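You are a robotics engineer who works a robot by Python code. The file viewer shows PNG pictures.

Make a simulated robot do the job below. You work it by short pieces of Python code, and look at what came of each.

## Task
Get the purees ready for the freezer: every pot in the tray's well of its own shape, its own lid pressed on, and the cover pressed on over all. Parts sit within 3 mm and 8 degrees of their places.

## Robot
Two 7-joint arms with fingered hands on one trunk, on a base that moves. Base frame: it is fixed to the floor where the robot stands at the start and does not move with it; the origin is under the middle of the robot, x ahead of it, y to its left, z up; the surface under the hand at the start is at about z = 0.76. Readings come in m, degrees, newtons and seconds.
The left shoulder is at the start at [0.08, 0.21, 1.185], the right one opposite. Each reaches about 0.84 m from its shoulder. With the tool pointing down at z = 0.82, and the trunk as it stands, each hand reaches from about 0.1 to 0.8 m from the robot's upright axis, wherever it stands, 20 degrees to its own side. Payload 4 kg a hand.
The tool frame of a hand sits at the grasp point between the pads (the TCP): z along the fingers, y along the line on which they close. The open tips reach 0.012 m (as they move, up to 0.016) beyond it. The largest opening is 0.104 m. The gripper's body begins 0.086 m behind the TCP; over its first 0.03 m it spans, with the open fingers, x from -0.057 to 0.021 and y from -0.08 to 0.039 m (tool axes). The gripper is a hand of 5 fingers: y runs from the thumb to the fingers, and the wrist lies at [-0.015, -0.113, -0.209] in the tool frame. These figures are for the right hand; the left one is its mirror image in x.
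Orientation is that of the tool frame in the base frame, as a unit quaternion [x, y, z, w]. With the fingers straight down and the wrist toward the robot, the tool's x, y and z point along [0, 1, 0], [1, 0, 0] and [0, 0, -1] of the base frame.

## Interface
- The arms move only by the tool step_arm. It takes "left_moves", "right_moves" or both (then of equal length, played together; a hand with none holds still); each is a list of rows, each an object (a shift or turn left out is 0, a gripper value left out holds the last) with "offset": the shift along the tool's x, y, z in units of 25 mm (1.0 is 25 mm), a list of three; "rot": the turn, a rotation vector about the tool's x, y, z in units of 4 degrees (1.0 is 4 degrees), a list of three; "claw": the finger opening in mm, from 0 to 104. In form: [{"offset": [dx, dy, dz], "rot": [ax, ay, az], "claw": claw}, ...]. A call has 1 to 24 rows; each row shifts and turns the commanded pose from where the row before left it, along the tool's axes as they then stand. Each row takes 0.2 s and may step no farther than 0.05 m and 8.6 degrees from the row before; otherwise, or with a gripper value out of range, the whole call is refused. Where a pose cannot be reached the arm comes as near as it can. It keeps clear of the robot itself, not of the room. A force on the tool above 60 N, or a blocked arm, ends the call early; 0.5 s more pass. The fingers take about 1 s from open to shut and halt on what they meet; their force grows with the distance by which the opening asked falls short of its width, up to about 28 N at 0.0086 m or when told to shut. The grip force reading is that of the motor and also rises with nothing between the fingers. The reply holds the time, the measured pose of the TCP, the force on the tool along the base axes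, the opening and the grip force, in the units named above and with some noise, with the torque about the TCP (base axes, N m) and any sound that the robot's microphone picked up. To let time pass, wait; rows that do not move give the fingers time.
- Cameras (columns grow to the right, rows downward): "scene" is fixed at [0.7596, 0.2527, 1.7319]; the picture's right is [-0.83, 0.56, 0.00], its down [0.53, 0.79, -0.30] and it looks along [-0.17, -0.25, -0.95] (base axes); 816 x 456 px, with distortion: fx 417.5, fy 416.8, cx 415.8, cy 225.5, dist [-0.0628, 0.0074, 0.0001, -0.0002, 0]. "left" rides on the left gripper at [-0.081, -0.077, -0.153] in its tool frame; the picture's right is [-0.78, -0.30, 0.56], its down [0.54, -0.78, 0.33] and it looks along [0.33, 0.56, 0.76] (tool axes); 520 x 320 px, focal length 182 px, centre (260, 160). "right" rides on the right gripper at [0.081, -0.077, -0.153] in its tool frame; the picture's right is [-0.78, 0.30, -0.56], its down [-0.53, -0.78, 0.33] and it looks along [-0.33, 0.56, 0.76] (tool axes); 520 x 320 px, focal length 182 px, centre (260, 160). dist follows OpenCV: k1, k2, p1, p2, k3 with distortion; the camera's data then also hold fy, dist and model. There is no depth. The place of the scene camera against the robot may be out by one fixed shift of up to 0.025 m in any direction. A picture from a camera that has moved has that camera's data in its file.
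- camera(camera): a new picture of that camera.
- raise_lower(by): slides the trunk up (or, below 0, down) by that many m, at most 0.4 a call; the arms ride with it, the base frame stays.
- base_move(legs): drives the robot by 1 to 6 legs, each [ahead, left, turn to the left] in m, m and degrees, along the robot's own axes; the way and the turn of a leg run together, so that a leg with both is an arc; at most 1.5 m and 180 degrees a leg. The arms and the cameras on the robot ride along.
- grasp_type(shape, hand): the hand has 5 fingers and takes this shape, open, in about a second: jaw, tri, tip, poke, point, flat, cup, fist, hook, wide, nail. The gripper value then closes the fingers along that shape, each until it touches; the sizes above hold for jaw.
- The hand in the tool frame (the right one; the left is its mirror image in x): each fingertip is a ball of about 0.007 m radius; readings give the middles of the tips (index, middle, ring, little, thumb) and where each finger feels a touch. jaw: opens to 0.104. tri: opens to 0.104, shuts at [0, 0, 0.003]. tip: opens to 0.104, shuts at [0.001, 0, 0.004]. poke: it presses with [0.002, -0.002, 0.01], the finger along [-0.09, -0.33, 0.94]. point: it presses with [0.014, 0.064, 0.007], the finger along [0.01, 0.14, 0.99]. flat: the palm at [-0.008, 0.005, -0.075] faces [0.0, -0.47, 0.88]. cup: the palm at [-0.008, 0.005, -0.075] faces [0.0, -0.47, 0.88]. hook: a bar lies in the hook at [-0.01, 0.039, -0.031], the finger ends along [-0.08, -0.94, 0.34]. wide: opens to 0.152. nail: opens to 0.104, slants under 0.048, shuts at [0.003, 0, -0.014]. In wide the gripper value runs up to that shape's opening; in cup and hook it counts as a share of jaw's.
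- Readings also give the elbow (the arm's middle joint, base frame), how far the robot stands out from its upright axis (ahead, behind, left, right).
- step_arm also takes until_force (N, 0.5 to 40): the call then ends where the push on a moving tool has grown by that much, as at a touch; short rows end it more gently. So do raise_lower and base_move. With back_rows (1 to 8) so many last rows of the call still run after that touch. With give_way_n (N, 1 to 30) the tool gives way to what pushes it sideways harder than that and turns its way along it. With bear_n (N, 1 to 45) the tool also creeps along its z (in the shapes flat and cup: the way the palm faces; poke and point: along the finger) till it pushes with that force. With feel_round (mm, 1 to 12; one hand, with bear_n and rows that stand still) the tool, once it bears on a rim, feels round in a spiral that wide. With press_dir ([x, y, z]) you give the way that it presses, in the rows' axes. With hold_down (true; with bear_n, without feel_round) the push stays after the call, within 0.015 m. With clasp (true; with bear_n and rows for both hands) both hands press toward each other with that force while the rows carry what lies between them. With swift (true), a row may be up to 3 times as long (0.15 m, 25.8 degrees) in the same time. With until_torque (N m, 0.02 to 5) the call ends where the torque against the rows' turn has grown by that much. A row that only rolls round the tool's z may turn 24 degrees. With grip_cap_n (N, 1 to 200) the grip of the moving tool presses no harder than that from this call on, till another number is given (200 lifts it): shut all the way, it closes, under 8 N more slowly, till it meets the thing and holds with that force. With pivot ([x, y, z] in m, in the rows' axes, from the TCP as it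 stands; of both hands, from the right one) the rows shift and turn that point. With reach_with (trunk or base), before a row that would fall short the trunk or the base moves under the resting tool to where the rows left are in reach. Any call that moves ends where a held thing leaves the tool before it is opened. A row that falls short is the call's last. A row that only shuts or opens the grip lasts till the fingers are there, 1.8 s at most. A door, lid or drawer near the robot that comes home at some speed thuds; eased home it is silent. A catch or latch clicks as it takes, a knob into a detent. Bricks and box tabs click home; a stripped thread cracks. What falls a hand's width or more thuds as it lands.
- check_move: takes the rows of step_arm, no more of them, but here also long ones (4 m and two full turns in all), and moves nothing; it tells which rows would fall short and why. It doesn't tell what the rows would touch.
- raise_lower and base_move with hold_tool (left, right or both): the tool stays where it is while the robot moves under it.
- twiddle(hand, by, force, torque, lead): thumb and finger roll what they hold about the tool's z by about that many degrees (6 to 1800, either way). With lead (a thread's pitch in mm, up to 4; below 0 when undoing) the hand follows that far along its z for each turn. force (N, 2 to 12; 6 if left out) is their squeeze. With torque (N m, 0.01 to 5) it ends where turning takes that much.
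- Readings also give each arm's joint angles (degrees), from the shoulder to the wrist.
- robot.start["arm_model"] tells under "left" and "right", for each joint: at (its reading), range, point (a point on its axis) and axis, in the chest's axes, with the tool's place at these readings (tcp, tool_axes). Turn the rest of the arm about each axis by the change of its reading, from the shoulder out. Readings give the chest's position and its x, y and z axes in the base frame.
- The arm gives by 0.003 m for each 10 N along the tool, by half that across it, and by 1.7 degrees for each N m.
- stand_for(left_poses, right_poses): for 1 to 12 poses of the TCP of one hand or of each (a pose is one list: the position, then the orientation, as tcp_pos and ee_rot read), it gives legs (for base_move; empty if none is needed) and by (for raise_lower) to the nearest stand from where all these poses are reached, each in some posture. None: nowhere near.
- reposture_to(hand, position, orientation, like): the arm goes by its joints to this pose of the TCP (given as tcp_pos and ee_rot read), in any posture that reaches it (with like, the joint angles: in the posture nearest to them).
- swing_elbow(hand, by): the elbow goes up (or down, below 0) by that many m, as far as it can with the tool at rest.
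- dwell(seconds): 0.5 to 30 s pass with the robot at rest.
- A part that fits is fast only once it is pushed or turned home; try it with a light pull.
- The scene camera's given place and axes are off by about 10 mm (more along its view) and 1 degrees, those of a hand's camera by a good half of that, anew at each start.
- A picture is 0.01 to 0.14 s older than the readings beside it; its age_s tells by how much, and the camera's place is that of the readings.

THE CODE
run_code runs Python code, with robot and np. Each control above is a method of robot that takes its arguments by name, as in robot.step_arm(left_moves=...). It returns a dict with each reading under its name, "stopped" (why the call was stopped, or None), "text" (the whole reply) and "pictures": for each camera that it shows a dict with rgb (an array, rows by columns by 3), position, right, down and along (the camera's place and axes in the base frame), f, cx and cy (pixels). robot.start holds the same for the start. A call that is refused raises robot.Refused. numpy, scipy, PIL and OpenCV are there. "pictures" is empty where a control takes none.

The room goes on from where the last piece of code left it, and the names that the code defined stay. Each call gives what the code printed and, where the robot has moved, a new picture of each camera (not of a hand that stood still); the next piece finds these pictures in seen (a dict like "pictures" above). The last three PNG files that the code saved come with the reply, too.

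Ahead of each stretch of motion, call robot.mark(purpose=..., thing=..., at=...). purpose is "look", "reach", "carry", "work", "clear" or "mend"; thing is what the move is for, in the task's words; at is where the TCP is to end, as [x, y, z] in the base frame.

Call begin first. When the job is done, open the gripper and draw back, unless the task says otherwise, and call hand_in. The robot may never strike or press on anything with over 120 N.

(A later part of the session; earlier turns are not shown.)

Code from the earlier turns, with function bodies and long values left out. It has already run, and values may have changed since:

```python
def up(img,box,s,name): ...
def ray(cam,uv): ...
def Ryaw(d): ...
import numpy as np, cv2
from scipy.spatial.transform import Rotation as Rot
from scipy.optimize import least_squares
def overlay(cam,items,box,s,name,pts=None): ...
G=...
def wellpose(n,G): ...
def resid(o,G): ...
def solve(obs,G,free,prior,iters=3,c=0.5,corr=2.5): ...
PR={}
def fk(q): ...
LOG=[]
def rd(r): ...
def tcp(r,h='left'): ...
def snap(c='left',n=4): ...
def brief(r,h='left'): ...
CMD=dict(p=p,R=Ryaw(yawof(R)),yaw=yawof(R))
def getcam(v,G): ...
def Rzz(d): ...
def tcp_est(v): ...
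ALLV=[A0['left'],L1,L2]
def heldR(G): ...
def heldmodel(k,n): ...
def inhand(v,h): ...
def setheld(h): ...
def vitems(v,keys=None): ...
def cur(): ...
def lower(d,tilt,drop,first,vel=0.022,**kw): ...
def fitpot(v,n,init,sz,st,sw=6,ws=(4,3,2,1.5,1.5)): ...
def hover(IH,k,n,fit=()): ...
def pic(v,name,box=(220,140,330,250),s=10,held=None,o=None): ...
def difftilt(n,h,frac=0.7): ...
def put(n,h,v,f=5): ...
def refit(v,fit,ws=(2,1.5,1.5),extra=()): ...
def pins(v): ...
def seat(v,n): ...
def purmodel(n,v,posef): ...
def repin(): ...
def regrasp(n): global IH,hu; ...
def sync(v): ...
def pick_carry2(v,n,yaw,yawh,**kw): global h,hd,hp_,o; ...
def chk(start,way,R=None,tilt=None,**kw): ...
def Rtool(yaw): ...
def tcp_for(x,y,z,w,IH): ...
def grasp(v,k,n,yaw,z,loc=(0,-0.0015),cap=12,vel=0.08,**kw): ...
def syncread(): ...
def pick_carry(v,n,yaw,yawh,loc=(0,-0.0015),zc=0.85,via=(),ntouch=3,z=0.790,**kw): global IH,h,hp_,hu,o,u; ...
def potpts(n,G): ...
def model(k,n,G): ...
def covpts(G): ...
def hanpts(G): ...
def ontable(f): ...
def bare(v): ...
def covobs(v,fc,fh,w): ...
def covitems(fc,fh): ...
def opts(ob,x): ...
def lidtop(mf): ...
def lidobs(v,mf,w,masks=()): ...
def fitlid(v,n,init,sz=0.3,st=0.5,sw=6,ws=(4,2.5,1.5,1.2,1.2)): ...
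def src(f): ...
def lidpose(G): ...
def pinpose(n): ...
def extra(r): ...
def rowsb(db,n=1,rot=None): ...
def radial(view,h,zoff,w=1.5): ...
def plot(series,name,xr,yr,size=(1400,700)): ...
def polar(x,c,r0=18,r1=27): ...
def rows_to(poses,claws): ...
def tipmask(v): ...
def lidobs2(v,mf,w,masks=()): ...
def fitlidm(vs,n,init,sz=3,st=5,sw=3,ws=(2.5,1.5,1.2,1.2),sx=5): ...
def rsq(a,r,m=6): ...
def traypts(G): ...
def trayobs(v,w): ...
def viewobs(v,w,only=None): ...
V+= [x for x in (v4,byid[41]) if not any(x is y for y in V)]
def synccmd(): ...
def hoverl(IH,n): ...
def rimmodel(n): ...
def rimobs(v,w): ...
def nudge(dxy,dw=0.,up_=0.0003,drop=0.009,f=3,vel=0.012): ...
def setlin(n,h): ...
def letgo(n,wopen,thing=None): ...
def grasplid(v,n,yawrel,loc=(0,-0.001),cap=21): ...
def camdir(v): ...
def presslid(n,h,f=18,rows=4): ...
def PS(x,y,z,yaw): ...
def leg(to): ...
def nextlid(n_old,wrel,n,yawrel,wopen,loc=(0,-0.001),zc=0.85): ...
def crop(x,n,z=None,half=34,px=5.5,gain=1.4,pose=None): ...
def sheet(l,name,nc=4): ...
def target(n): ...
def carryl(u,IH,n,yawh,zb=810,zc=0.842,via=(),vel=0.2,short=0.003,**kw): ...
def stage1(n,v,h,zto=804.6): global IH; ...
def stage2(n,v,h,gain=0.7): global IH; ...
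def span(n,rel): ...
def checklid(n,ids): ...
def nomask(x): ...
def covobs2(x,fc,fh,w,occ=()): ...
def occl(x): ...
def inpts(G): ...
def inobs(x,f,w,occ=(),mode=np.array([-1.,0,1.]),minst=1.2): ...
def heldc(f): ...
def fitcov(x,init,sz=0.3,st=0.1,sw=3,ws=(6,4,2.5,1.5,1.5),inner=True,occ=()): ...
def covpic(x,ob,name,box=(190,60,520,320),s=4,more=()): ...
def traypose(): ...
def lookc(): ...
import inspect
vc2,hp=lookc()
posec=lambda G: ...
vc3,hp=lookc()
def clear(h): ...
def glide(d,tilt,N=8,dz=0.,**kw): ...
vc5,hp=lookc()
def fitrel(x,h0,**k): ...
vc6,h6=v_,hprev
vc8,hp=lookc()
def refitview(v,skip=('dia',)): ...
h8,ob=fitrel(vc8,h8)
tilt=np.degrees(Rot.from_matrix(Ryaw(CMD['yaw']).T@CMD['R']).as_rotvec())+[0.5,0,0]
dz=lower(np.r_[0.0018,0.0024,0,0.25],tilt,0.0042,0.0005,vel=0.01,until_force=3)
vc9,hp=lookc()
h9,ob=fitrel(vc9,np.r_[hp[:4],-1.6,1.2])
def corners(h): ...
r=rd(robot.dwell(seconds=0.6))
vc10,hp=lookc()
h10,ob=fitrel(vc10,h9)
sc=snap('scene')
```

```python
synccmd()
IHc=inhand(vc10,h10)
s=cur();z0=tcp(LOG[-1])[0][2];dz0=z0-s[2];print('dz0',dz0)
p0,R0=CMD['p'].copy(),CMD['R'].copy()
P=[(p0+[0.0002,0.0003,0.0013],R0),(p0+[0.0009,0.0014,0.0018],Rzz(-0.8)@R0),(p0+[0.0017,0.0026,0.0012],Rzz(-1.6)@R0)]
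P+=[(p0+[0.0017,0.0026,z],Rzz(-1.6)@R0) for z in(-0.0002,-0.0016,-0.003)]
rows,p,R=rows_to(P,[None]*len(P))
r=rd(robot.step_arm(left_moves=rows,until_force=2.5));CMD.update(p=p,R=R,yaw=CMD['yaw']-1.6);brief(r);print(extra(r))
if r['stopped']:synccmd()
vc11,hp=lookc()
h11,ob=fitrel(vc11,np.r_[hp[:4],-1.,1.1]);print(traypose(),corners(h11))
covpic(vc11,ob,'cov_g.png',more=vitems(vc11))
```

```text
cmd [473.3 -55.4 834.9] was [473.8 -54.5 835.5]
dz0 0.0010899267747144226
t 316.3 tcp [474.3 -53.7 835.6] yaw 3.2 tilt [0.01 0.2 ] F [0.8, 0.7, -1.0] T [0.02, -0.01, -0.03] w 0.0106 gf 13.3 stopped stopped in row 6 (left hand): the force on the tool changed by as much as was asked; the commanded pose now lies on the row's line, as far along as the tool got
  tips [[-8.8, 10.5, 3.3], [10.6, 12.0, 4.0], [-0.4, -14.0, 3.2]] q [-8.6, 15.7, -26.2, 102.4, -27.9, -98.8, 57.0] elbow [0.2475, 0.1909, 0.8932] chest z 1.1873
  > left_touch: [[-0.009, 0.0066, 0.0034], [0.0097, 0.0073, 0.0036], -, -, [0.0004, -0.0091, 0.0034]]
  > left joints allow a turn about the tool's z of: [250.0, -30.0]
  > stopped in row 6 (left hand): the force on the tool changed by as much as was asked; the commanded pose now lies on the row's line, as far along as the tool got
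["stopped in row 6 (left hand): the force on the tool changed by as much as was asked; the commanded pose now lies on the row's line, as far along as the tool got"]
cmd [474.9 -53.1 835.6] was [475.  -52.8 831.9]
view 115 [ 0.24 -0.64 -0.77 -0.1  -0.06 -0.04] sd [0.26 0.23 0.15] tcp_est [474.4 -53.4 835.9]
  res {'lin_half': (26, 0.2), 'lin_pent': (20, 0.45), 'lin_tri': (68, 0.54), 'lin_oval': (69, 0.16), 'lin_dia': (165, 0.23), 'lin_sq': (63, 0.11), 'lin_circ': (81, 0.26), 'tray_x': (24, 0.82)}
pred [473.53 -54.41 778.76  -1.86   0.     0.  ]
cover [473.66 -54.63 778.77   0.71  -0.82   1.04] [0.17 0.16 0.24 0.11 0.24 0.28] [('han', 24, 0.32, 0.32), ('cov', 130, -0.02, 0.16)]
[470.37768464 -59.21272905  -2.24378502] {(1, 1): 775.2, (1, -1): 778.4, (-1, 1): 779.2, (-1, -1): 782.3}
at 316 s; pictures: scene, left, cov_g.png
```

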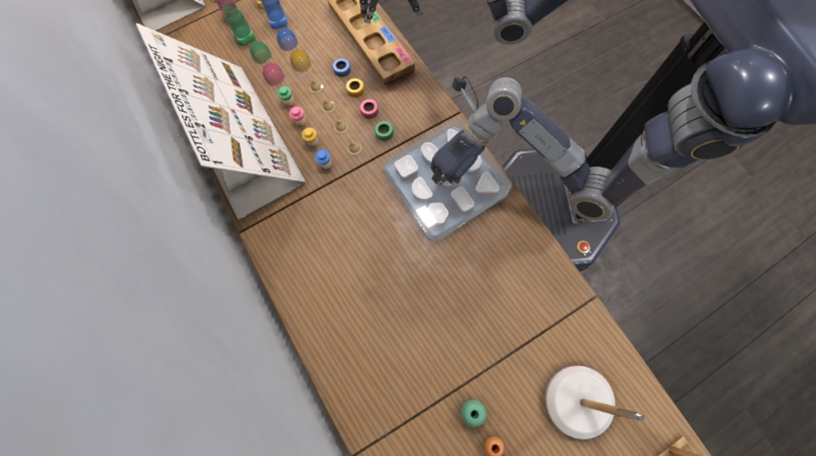

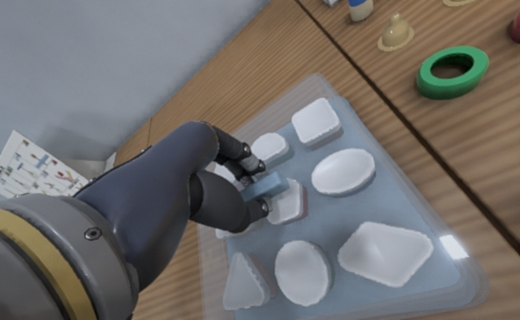

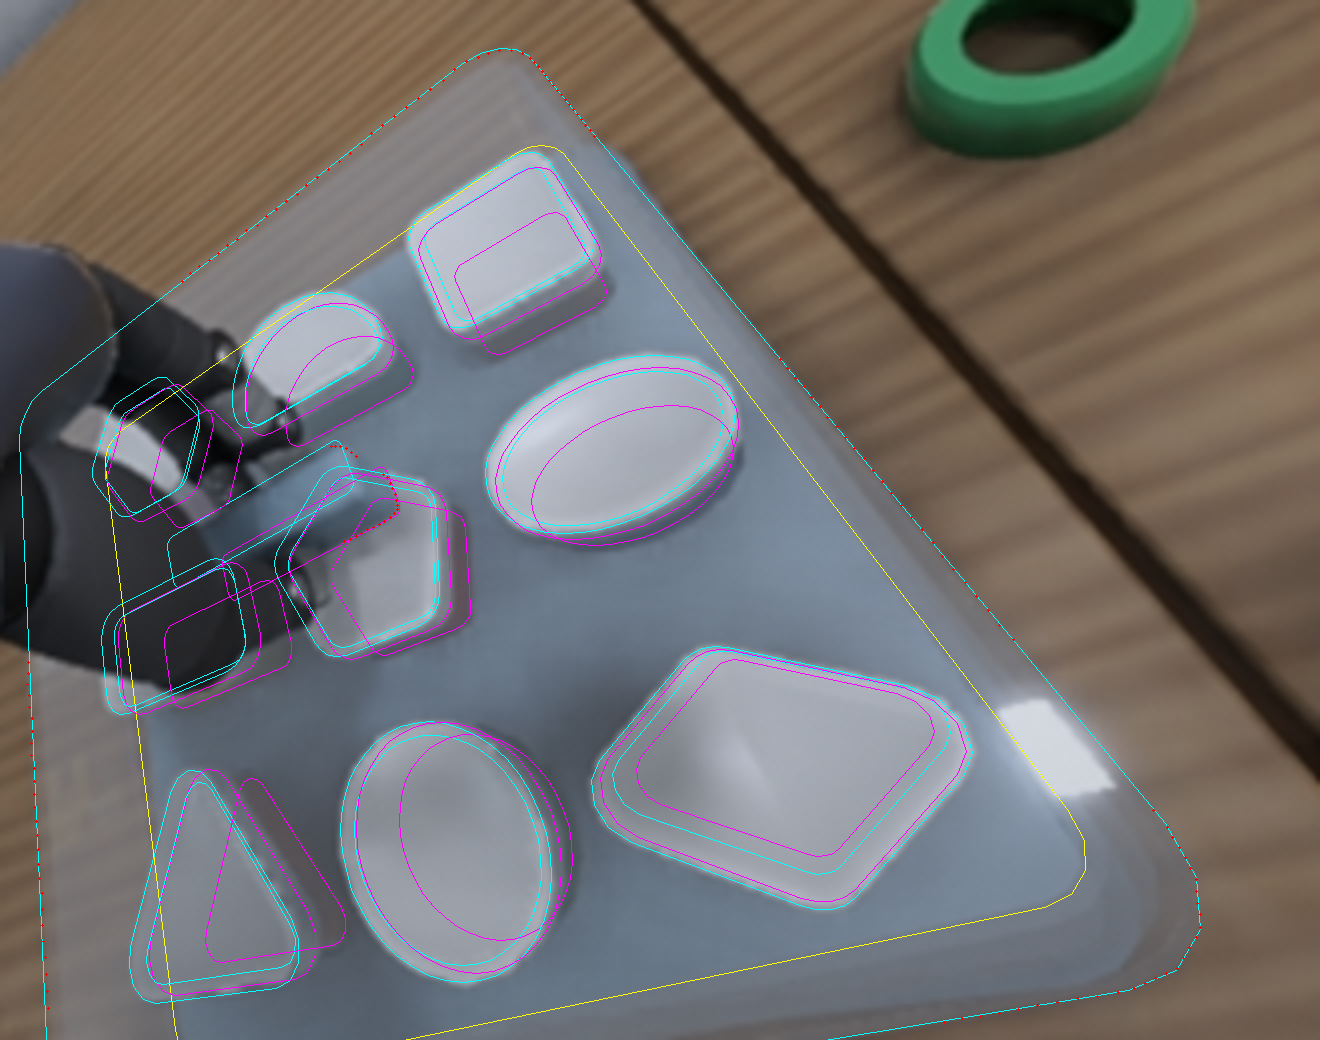

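```python
IHc=inhand(vc11,h11)
p0,R0=CMD['p'].copy(),CMD['R'].copy()
dx,dy,dw=0.0042,0.0004,-3.0
P=[(p0+[0,0,0.0025],R0),(p0+[dx*.3,dy*.3,0.003],Rzz(dw*.3)@R0),(p0+[dx*.8,dy*.8,0.003],Rzz(dw*.8)@R0),(p0+[dx,dy,0.002],Rzz(dw)@R0)]
P+=[(p0+[dx,dy,z],Rzz(dw)@R0) for z in(0.0002,-0.0014,-0.0028)]
rows,p,R=rows_to(P,[None]*len(P))
r=rd(robot.step_arm(left_moves=rows,until_force=3));CMD.update(p=p,R=R,yaw=CMD['yaw']+dw);brief(r);print(extra(r))
if r['stopped']:synccmd()
vc12,hp=lookc()
h12,ob=fitrel(vc12,np.r_[hp[:4],-1.,1.1]);print(traypose(),corners(h12))
covpic(vc12,ob,'cov_h.png',more=vitems(vc12))
```

```text
t 318.4 tcp [479.3 -53.4 835.3] yaw -0.1 tilt [0.05 0.09] F [-0.1, 0.2, -0.2] T [0.03, 0.03, 0.0] w 0.0103 gf 13.1 stopped stopped in row 7 (left hand): the force on the tool changed by as much as was asked; the commanded pose now lies on the row's line, as far along as the tool got
  tips [[-8.8, 11.0, 4.8], [8.4, 11.7, 4.4], [-0.4, -14.0, 3.2]] q [-7.3, 15.2, -25.9, 103.0, -26.5, -96.5, 53.2] elbow [0.2463, 0.1944, 0.8958] chest z 1.1873
  > left_touch: [[-0.0075, 0.0073, 0.0038], [0.0089, 0.0069, 0.0028], -, -, [0.0004, -0.0084, 0.0036]]
  > left joints allow a turn about the tool's z of: [250.0, -150.0]
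  > stopped in row 7 (left hand): the force on the tool changed by as much as was asked; the commanded pose now lies on the row's line, as far along as the tool got
["stopped in row 7 (left hand): the force on the tool changed by as much as was asked; the commanded pose now lies on the row's line, as far along as the tool got"]
cmd [479.2 -51.9 836. ] was [479.1 -52.7 832.8]
view 116 [ 0.29 -0.29 -0.86 -0.   -0.02 -0.  ] sd [0.26 0.23 0.16] tcp_est [479.2 -53.1 836.2]
  res {'lin_half': (23, 0.14), 'lin_pent': (21, 0.15), 'lin_tri': (45, 0.36), 'lin_oval': (69, 0.14), 'lin_dia': (162, 0.23), 'lin_sq': (64, 0.15), 'lin_circ': (83, 0.16), 'tray_x': (39, 1.35)}
pred [478.22 -54.28 779.05  -2.51   0.     0.  ]
cover [478.48 -54.02 779.09  -0.42  -0.58   0.96] [0.21 0.16 0.27 0.14 0.27 0.29] [('han', 18, 0.18, 0.18), ('cov', 109, -0.01, 0.16)]
[470.37768464 -59.21272905  -2.24378502] {(1, 1): 776.1, (1, -1): 778.4, (-1, 1): 779.8, (-1, -1): 782.1}
at 318 s; pictures: scene, left, cov_h.png
```

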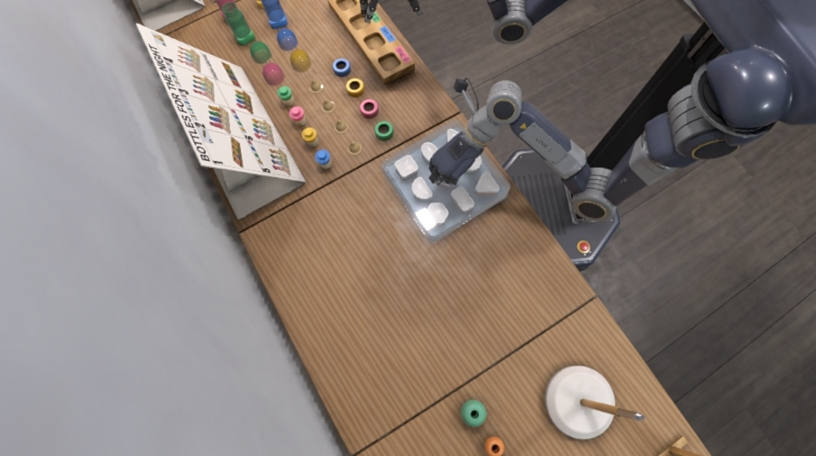

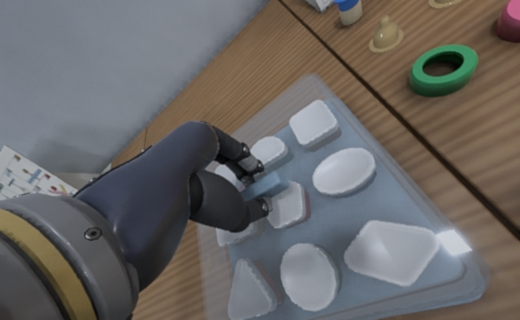

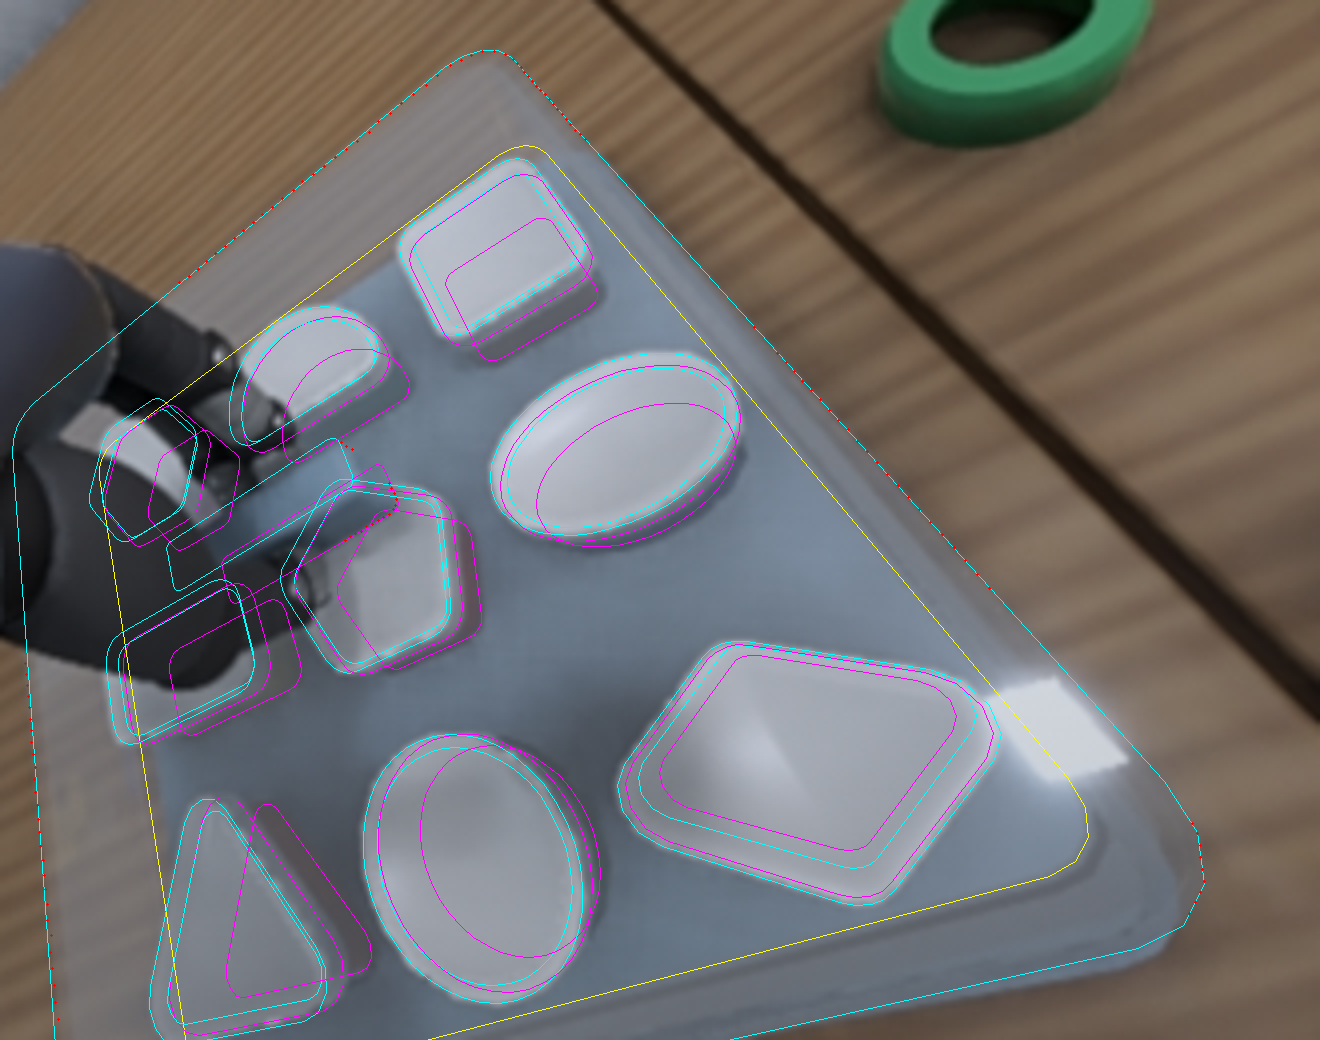

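```python
im=vc12['rgb'].astype(float)
def enh(im,lo,hi): return np.clip((im-lo)/(hi-lo)*255,0,255).astype(np.uint8)
up(enh(im,70,170),(370,200,500,320),9,'rim_a.png')
up(enh(im,70,190),(270,60,400,180),9,'rim_b.png')
print([(v['id'],v['name'],v['read']['t']) for v in ALLV[-14:]])
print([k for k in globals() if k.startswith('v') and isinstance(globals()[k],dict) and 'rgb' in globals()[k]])
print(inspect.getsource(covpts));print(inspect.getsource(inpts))
```

```text
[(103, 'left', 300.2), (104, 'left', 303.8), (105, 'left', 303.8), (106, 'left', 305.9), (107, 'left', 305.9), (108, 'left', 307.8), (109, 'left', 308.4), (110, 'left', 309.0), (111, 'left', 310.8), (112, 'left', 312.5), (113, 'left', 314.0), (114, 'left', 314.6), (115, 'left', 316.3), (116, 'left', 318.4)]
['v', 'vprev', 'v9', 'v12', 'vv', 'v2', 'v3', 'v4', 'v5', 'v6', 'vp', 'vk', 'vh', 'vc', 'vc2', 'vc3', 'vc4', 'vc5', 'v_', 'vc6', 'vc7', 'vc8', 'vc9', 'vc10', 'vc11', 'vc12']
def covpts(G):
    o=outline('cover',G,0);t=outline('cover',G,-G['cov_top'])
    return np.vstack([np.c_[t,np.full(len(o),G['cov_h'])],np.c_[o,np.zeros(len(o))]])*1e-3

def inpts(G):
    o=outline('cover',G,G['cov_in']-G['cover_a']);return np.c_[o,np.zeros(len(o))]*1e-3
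at 318 s; pictures: rim_a.png, rim_b.png
```

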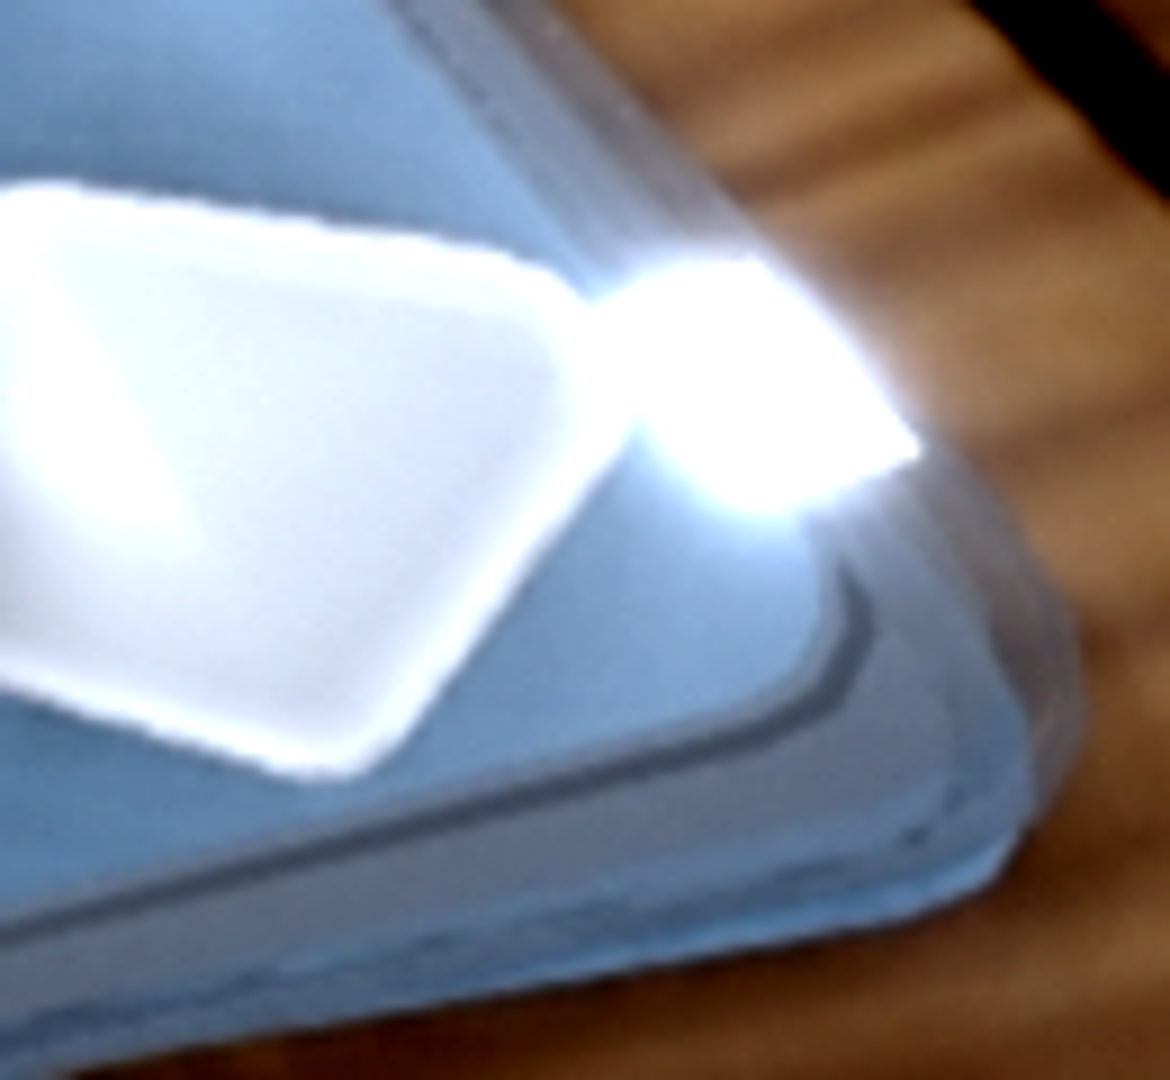

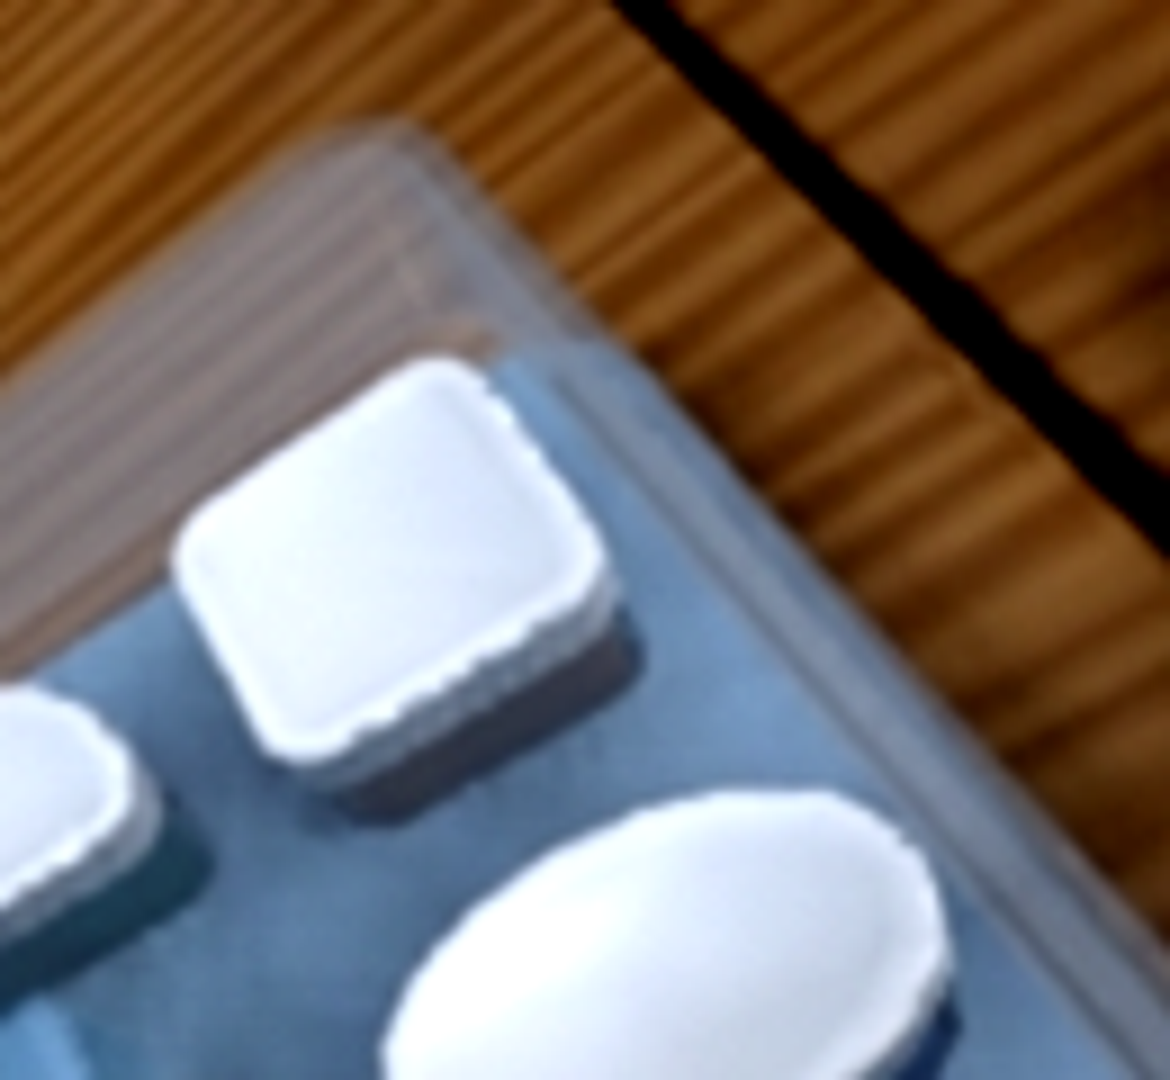

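```python
from PIL import Image
L=[v for v in ALLV if v['name']=='left' and 292<v['read']['t']<304];print([(v['id'],v['read']['t']) for v in L])
ims=[v['rgb'] for v in L][:6]
while len(ims)%2: ims.append(np.zeros_like(ims[0]))
Image.fromarray(np.vstack([np.hstack(ims[i:i+2]) for i in range(0,len(ims),2)])).resize((1560,480*len(ims)//2),Image.BICUBIC).save('covtab.png')
print([(v['id'],v['name'],v['read']['t']) for v in ALLV if v['name']=='scene'])
```

```text
[(102, 295.5), (103, 300.2), (104, 303.8), (105, 303.8)]
[]
at 318 s; pictures: covtab.png
```

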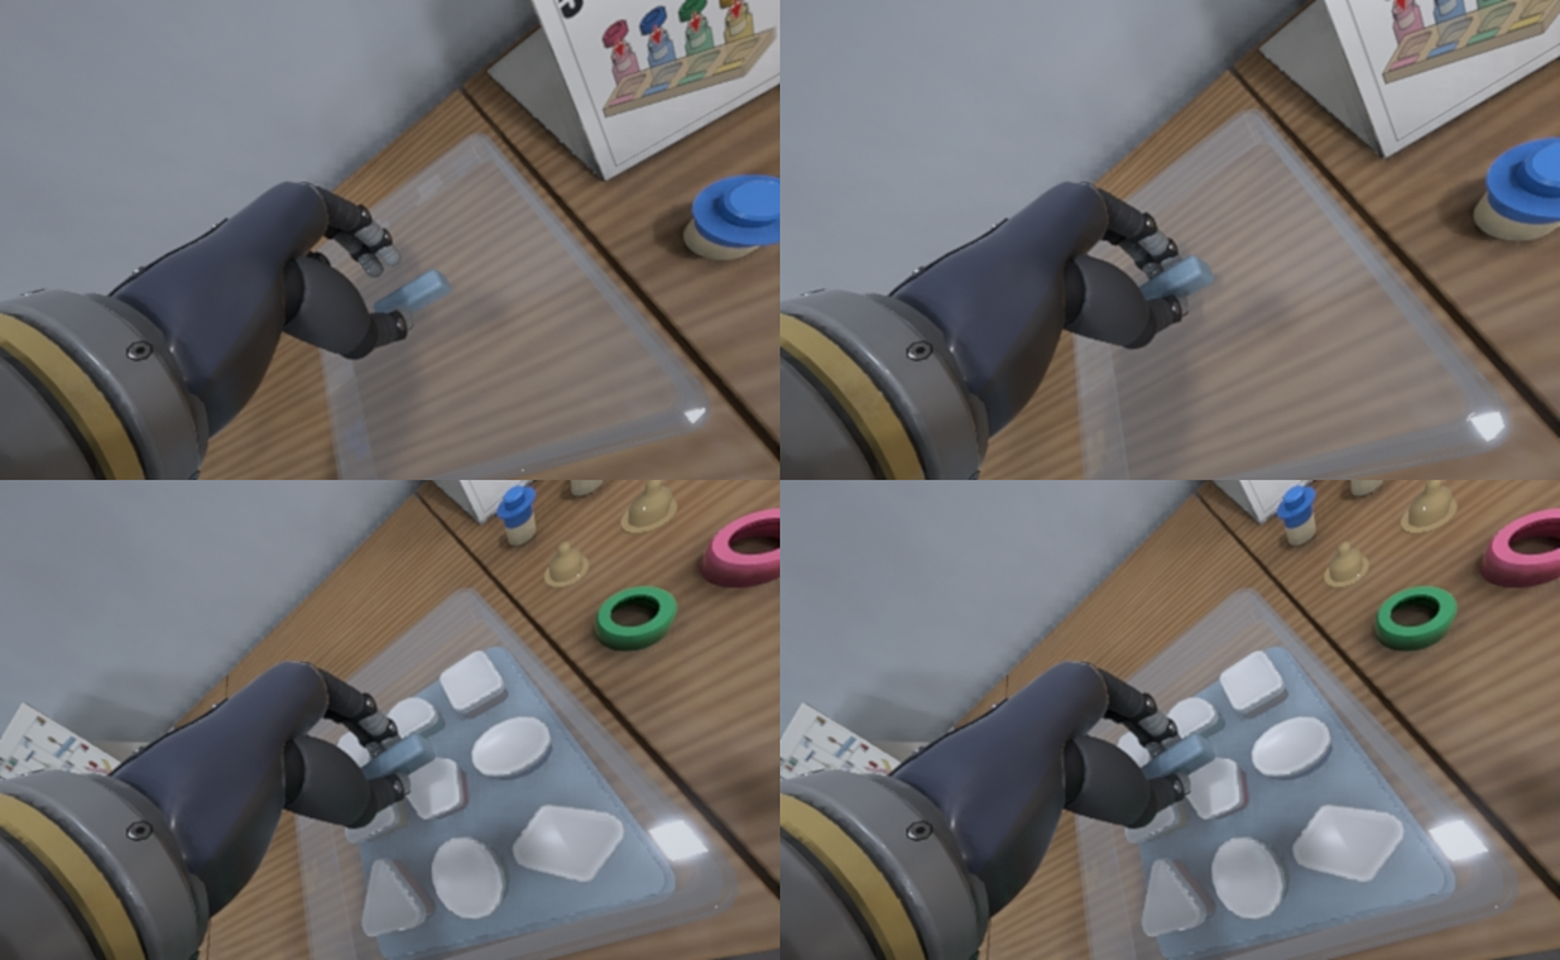

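```python
byid={v['id']:v for v in ALLV}
for i in (102,103):
    x=byid[i];print(i,'tcp est',np.round(tcp_est(x)[0]*1e3,1),'read',x['read']['left_tcp_pos'],np.round([G[f'v{i}_{k}'] for k in range(6)],2))
    h_,ob=fitcov(x,np.r_[743.4,-90.7,761.2,-1.44,0,0],sz=3,st=2,sw=3,ws=(4,3,2.5,1.5,1.5),inner=False)
    covpic(x,ob,f'tab{i}.png')
def patch(x,box):
    g=x['rgb'].astype(float).min(2);x0,y0,x1,y1=box;sub_=g[y0:y1,x0:x1]
    import cv2
    big=cv2.resize(sub_,None,fx=8,fy=8,interpolation=cv2.INTER_CUBIC);m=(big>big.max()-28).astype(np.uint8)
    n,lab,st,cen=cv2.connectedComponentsWithStats(m);k=lab[np.unravel_index(big.argmax(),big.shape)]
    yy,xx=np.nonzero(lab==k);P=np.c_[(xx+.5)/8-.5+x0,(yy+.5)/8-.5+y0]
    return P
for nm,x in [('102',byid[102]),('103',byid[103]),('c2',vc2),('c3',vc3),('c5',vc5),('c6',vc6),('c11',vc11),('c12',vc12)]:
    P=patch(x,(430,215,500,310));print(nm,len(P)/64,'left',P[P[:,0].argmin()].round(1),'top',P[P[:,1].argmin()].round(1),'right',P[P[:,0].argmax()].round(1),'bot',P[P[:,1].argmax()].round(1),'cen',P.mean(0).round(1))
```

```text
102 tcp est [746.  -89.7 847.3] read [0.7458, -0.0905, 0.8466] [-0.31 -0.3   0.02 -0.04 -0.04 -0.03]
cover [743.37 -90.91 760.82  -1.55  -0.25   0.3 ] [0.16 0.15 0.27 0.11 0.27 0.26] [('han', 57, 0.23, 0.3), ('cov', 166, -0.01, 0.12)]
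103 tcp est [743.7 -89.4 819. ] read [0.7445, -0.0898, 0.8195] [-0.23 -1.12 -0.11  0.    0.    0.  ]
cover [743.15 -90.38 762.27  -3.11  -0.4    1.09] [0.17 0.13 0.25 0.1  0.26 0.3 ] [('han', 28, 0.19, 0.24), ('cov', 163, 0.01, 0.11)]
102 66.453125 left [456.7 275.1] top [468.2 271.8] right [469.2 272.3] bot [461.2 281.2] cen [462.8 276. ]
103 269.625 left [459.9 278.7] top [474.6 274.4] right [482.2 283.2] bot [471.1 293.2] cen [471.9 282.7]
c2 657.796875 left [432.4 233.2] top [450.8 226.3] right [471.1 246.1] bot [448.3 253.4] cen [451.2 239.9]
c3 653.0625 left [438.1 241.9] top [458.6 234.2] right [475.8 251.7] bot [455.2 262.3] cen [456.8 247.8]
c5 695.40625 left [433.8 235.9] top [450.9 225.4] right [473.3 244.1] bot [453.3 254.6] cen [453.1 240. ]
c6 724.1875 left [440.8 237.1] top [459.7 226.7] right [481.2 246.2] bot [460.1 256.6] cen [460.7 241.7]
c11 374.734375 left [439.2 237.6] top [447.3 234.6] right [467.6 255.7] bot [453.8 258.7] cen [452.7 246.9]
c12 596.125 left [429.6 230.9] top [452.7 228.9] right [470.9 248.9] bot [452.1 255.2] cen [451.2 242.2]
at 318 s; pictures: tab102.png, tab103.png
```

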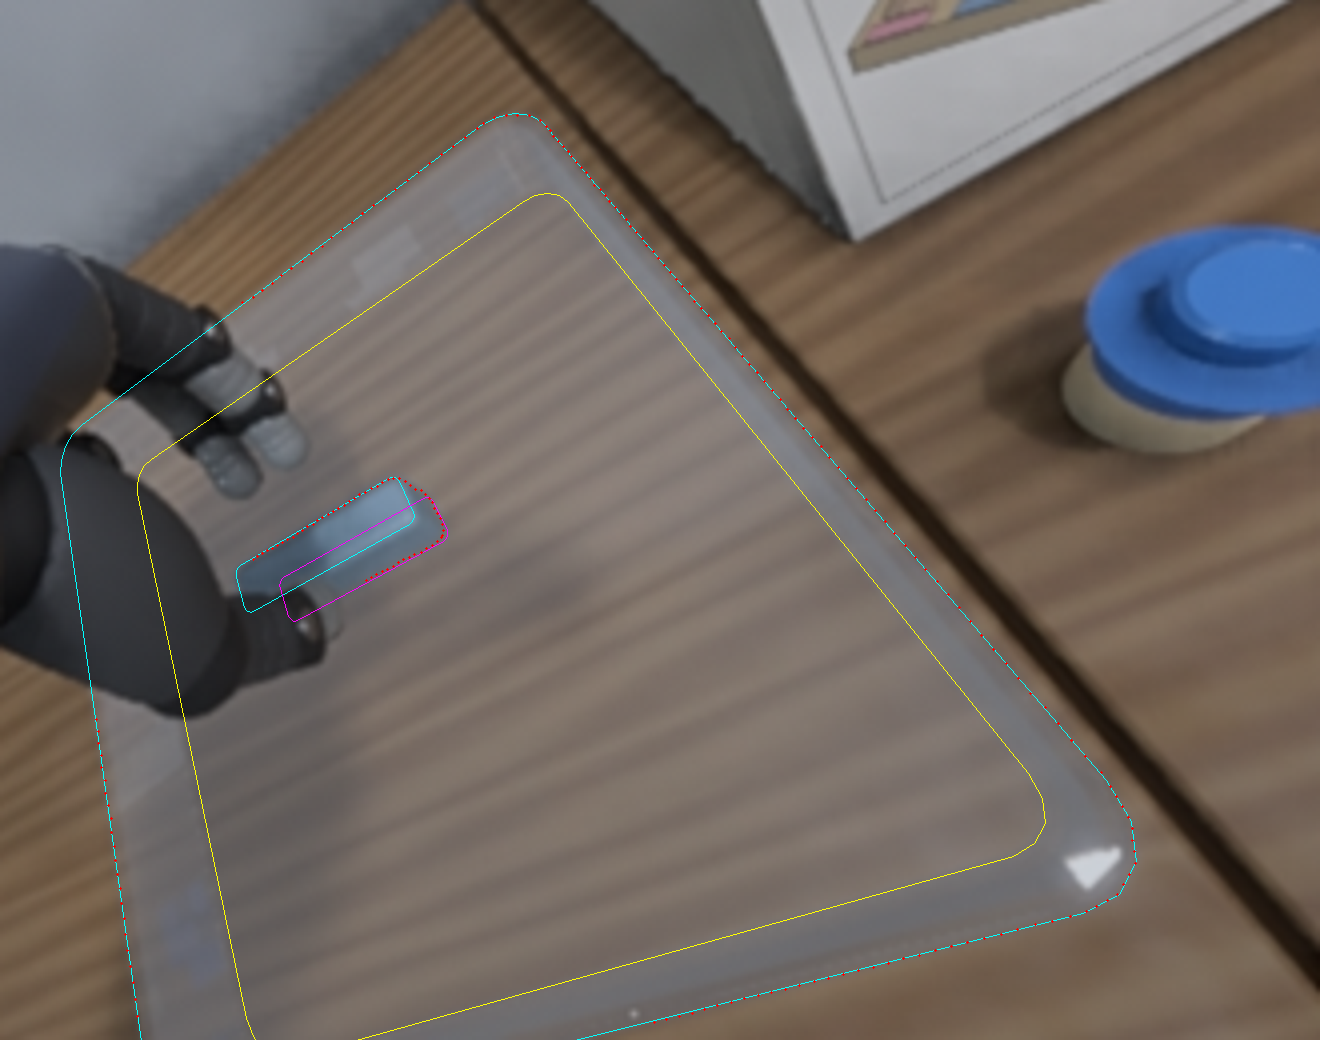

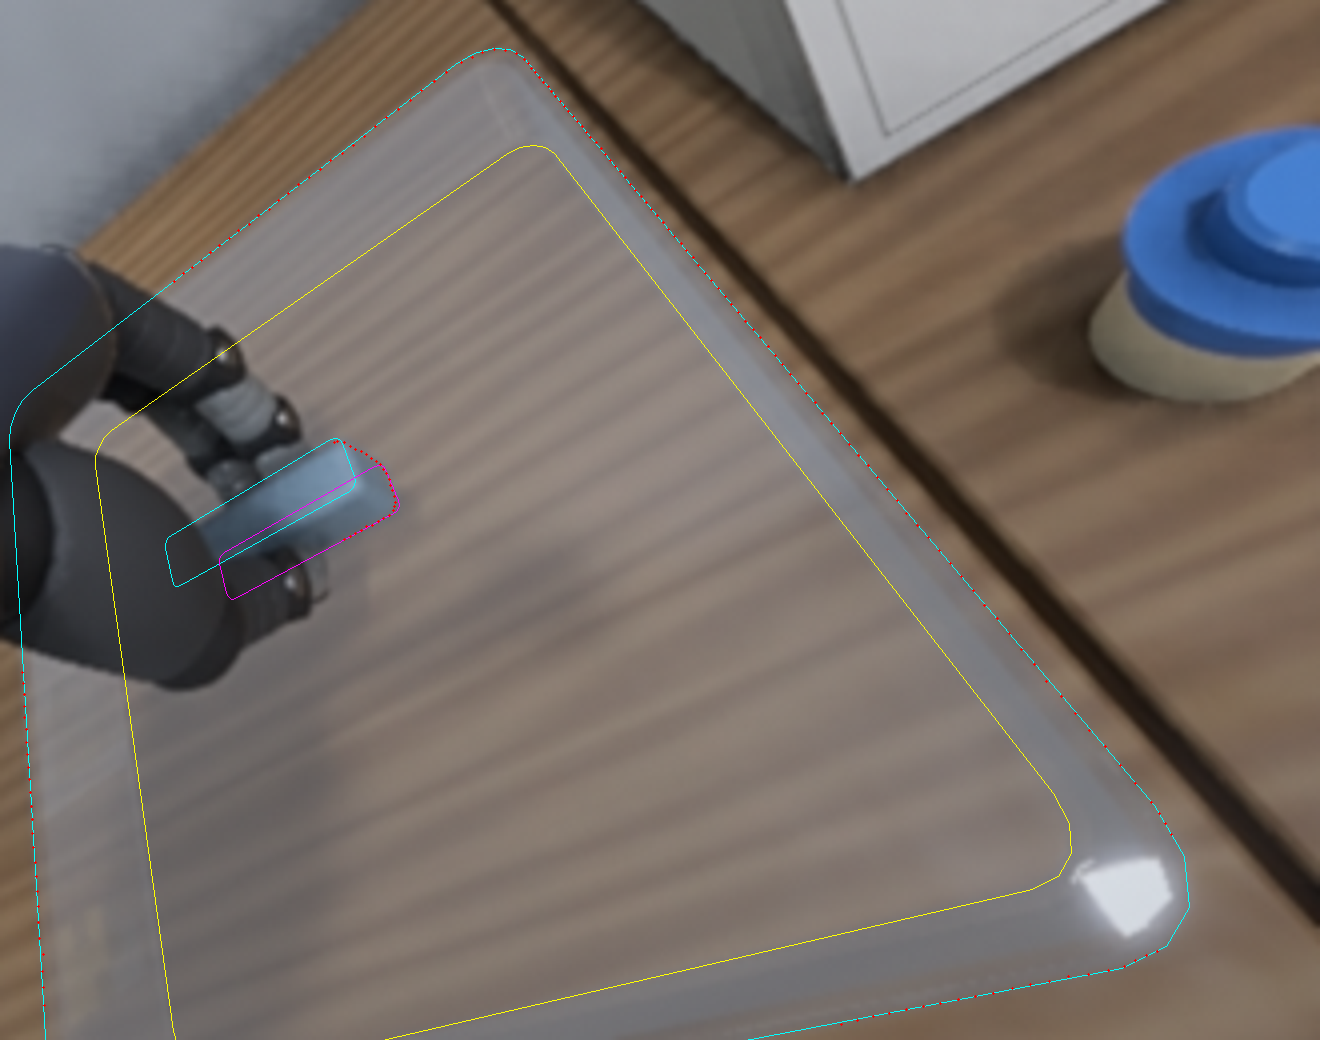

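```python
sc12=snap('scene')
tiles=[]
for nm,x,b in [('102',byid[102],(445,260,485,300)),('103',byid[103],(450,262,490,302)),('c2',vc2,(428,218,476,266)),('c10',vc10,(430,220,478,268)),('c11',vc11,(428,220,476,268)),('c12',vc12,(428,218,476,266))]:
    tiles.append(np.array(Image.fromarray(x['rgb'][b[1]:b[1]+40,b[0]:b[0]+40+8]).resize((480,400),Image.BICUBIC)))
for x in (sc,sc12,s if isinstance(s,dict) else sc12):
    tiles.append(np.array(Image.fromarray(x['rgb'][195:235,405:453]).resize((480,400),Image.BICUBIC)))
Image.fromarray(np.vstack([np.hstack(tiles[i:i+3]) for i in (0,3,6)])).save('patches.png')
print(sc12.keys());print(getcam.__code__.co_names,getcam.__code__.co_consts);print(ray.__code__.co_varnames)
```

```text
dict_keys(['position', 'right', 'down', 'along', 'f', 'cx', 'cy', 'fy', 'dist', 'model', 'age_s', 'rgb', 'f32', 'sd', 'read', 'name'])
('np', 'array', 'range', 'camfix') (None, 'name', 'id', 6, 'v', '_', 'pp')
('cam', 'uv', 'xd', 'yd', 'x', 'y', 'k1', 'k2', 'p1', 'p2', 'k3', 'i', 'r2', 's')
at 318 s; pictures: patches.png
```

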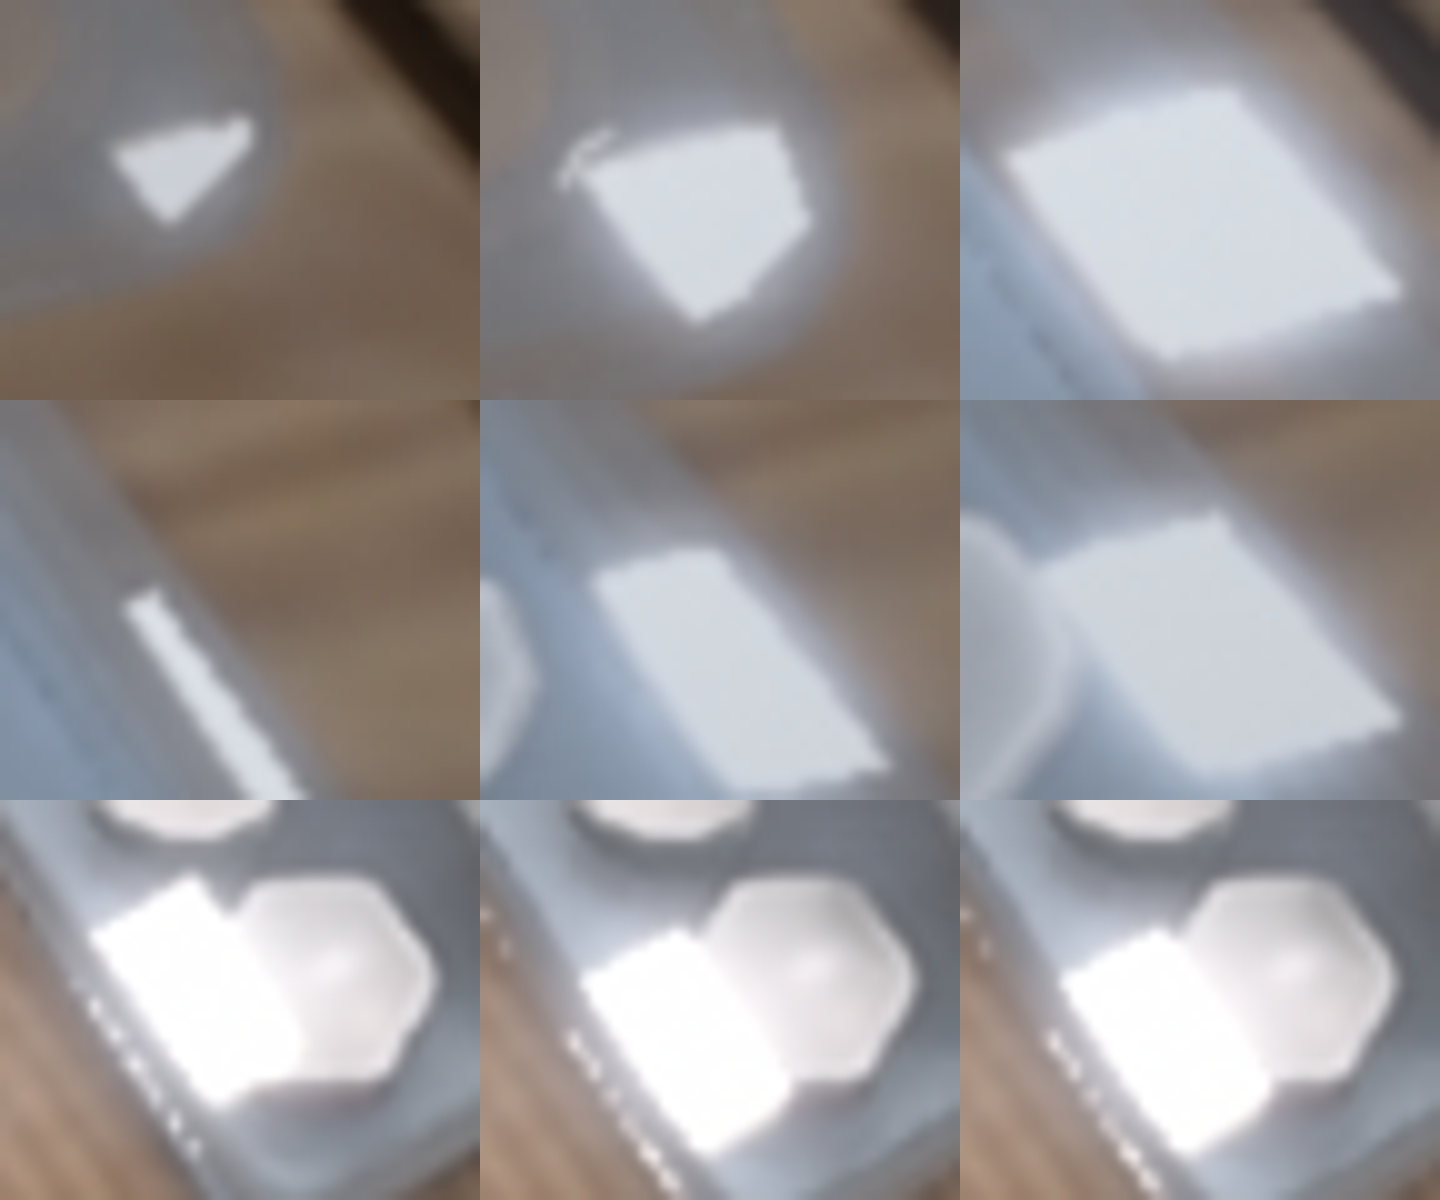

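```python
print([(v['name'],v.get('id')) for v in (V.values() if isinstance(V,dict) else V)][:6],[k for k in G if k.startswith('scene') or k.startswith('sc')])
cs=getcam(sc12,G);print(cs['position'])
def refl(cam,uv,ztop,a,b):
    d=np.array(ray(cam,np.array([uv],float)))[0];d/=np.linalg.norm(d)
    P=cam['position']+d*(ztop/1e3-cam['position'][2])/d[2]
    n=Rot.from_rotvec(np.radians([a,b,0])).apply([0,0,1.]);return P,d-2*(d@n)*n
def atZ(cam,uv,ztop,a,b,Z):
    P,e=refl(cam,uv,ztop,a,b);return (P+e*(Z-P[2])/e[2])[:2]
A={'102':(byid[102],(455.3,274.5),805),'103':(byid[103],(459.7,279.0),805),'c2':(vc2,(431.5,233.1),858),'c10':(vc10,(441.7,240.0),822),'c11':(vc11,(438.5,237.2),822),'c12':(vc12,(434.5,235.1),822)}
def res(x):
    Z,a,b=x
    A0=atZ(getcam(byid[102],G),A['102'][1],805,0,0,Z)
    return np.r_[atZ(getcam(vc12,G),A['c12'][1],822,a,b,Z)-A0,atZ(getcam(vc12,G),(451.5,255.3),822,a,b,Z)-atZ(cs,(436.0,222.7),822,a,b,Z)]
so=least_squares(res,[2.5,0,0]);print(so.x,so.fun);Zl=so.x[0];A0=atZ(getcam(byid[102],G),A['102'][1],805,0,0,Zl);print(A0)
def lamptilt(x,uv,zt_):
    return least_squares(lambda t:atZ(getcam(x,G),uv,zt_,t[0],t[1],Zl)-A0,[0,0]).x
for k,(x,uv,zt_) in A.items():print(k,lamptilt(x,uv,zt_).round(2))
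```

```text
[('scene', None), ('left', 0), ('right', None), ('left', 1), ('left', 2), ('left', 3)] ['scene0', 'scene1', 'scene2', 'scene3', 'scene4', 'scene5']
[0.75847015 0.26381873 1.73513044]
[2.39017999 0.08991521 0.26455414] [-0.00000397 -0.00000339  0.00102185 -0.00097173]
[ 0.3715598  -0.36056527]
102 [0. 0.]
103 [0.01 0.43]
c2 [-0.13  0.61]
c10 [-0.53  0.54]
c11 [-0.27  0.29]
c12 [0.09 0.26]
at 318 s; pictures: none, as the robot has not moved
```

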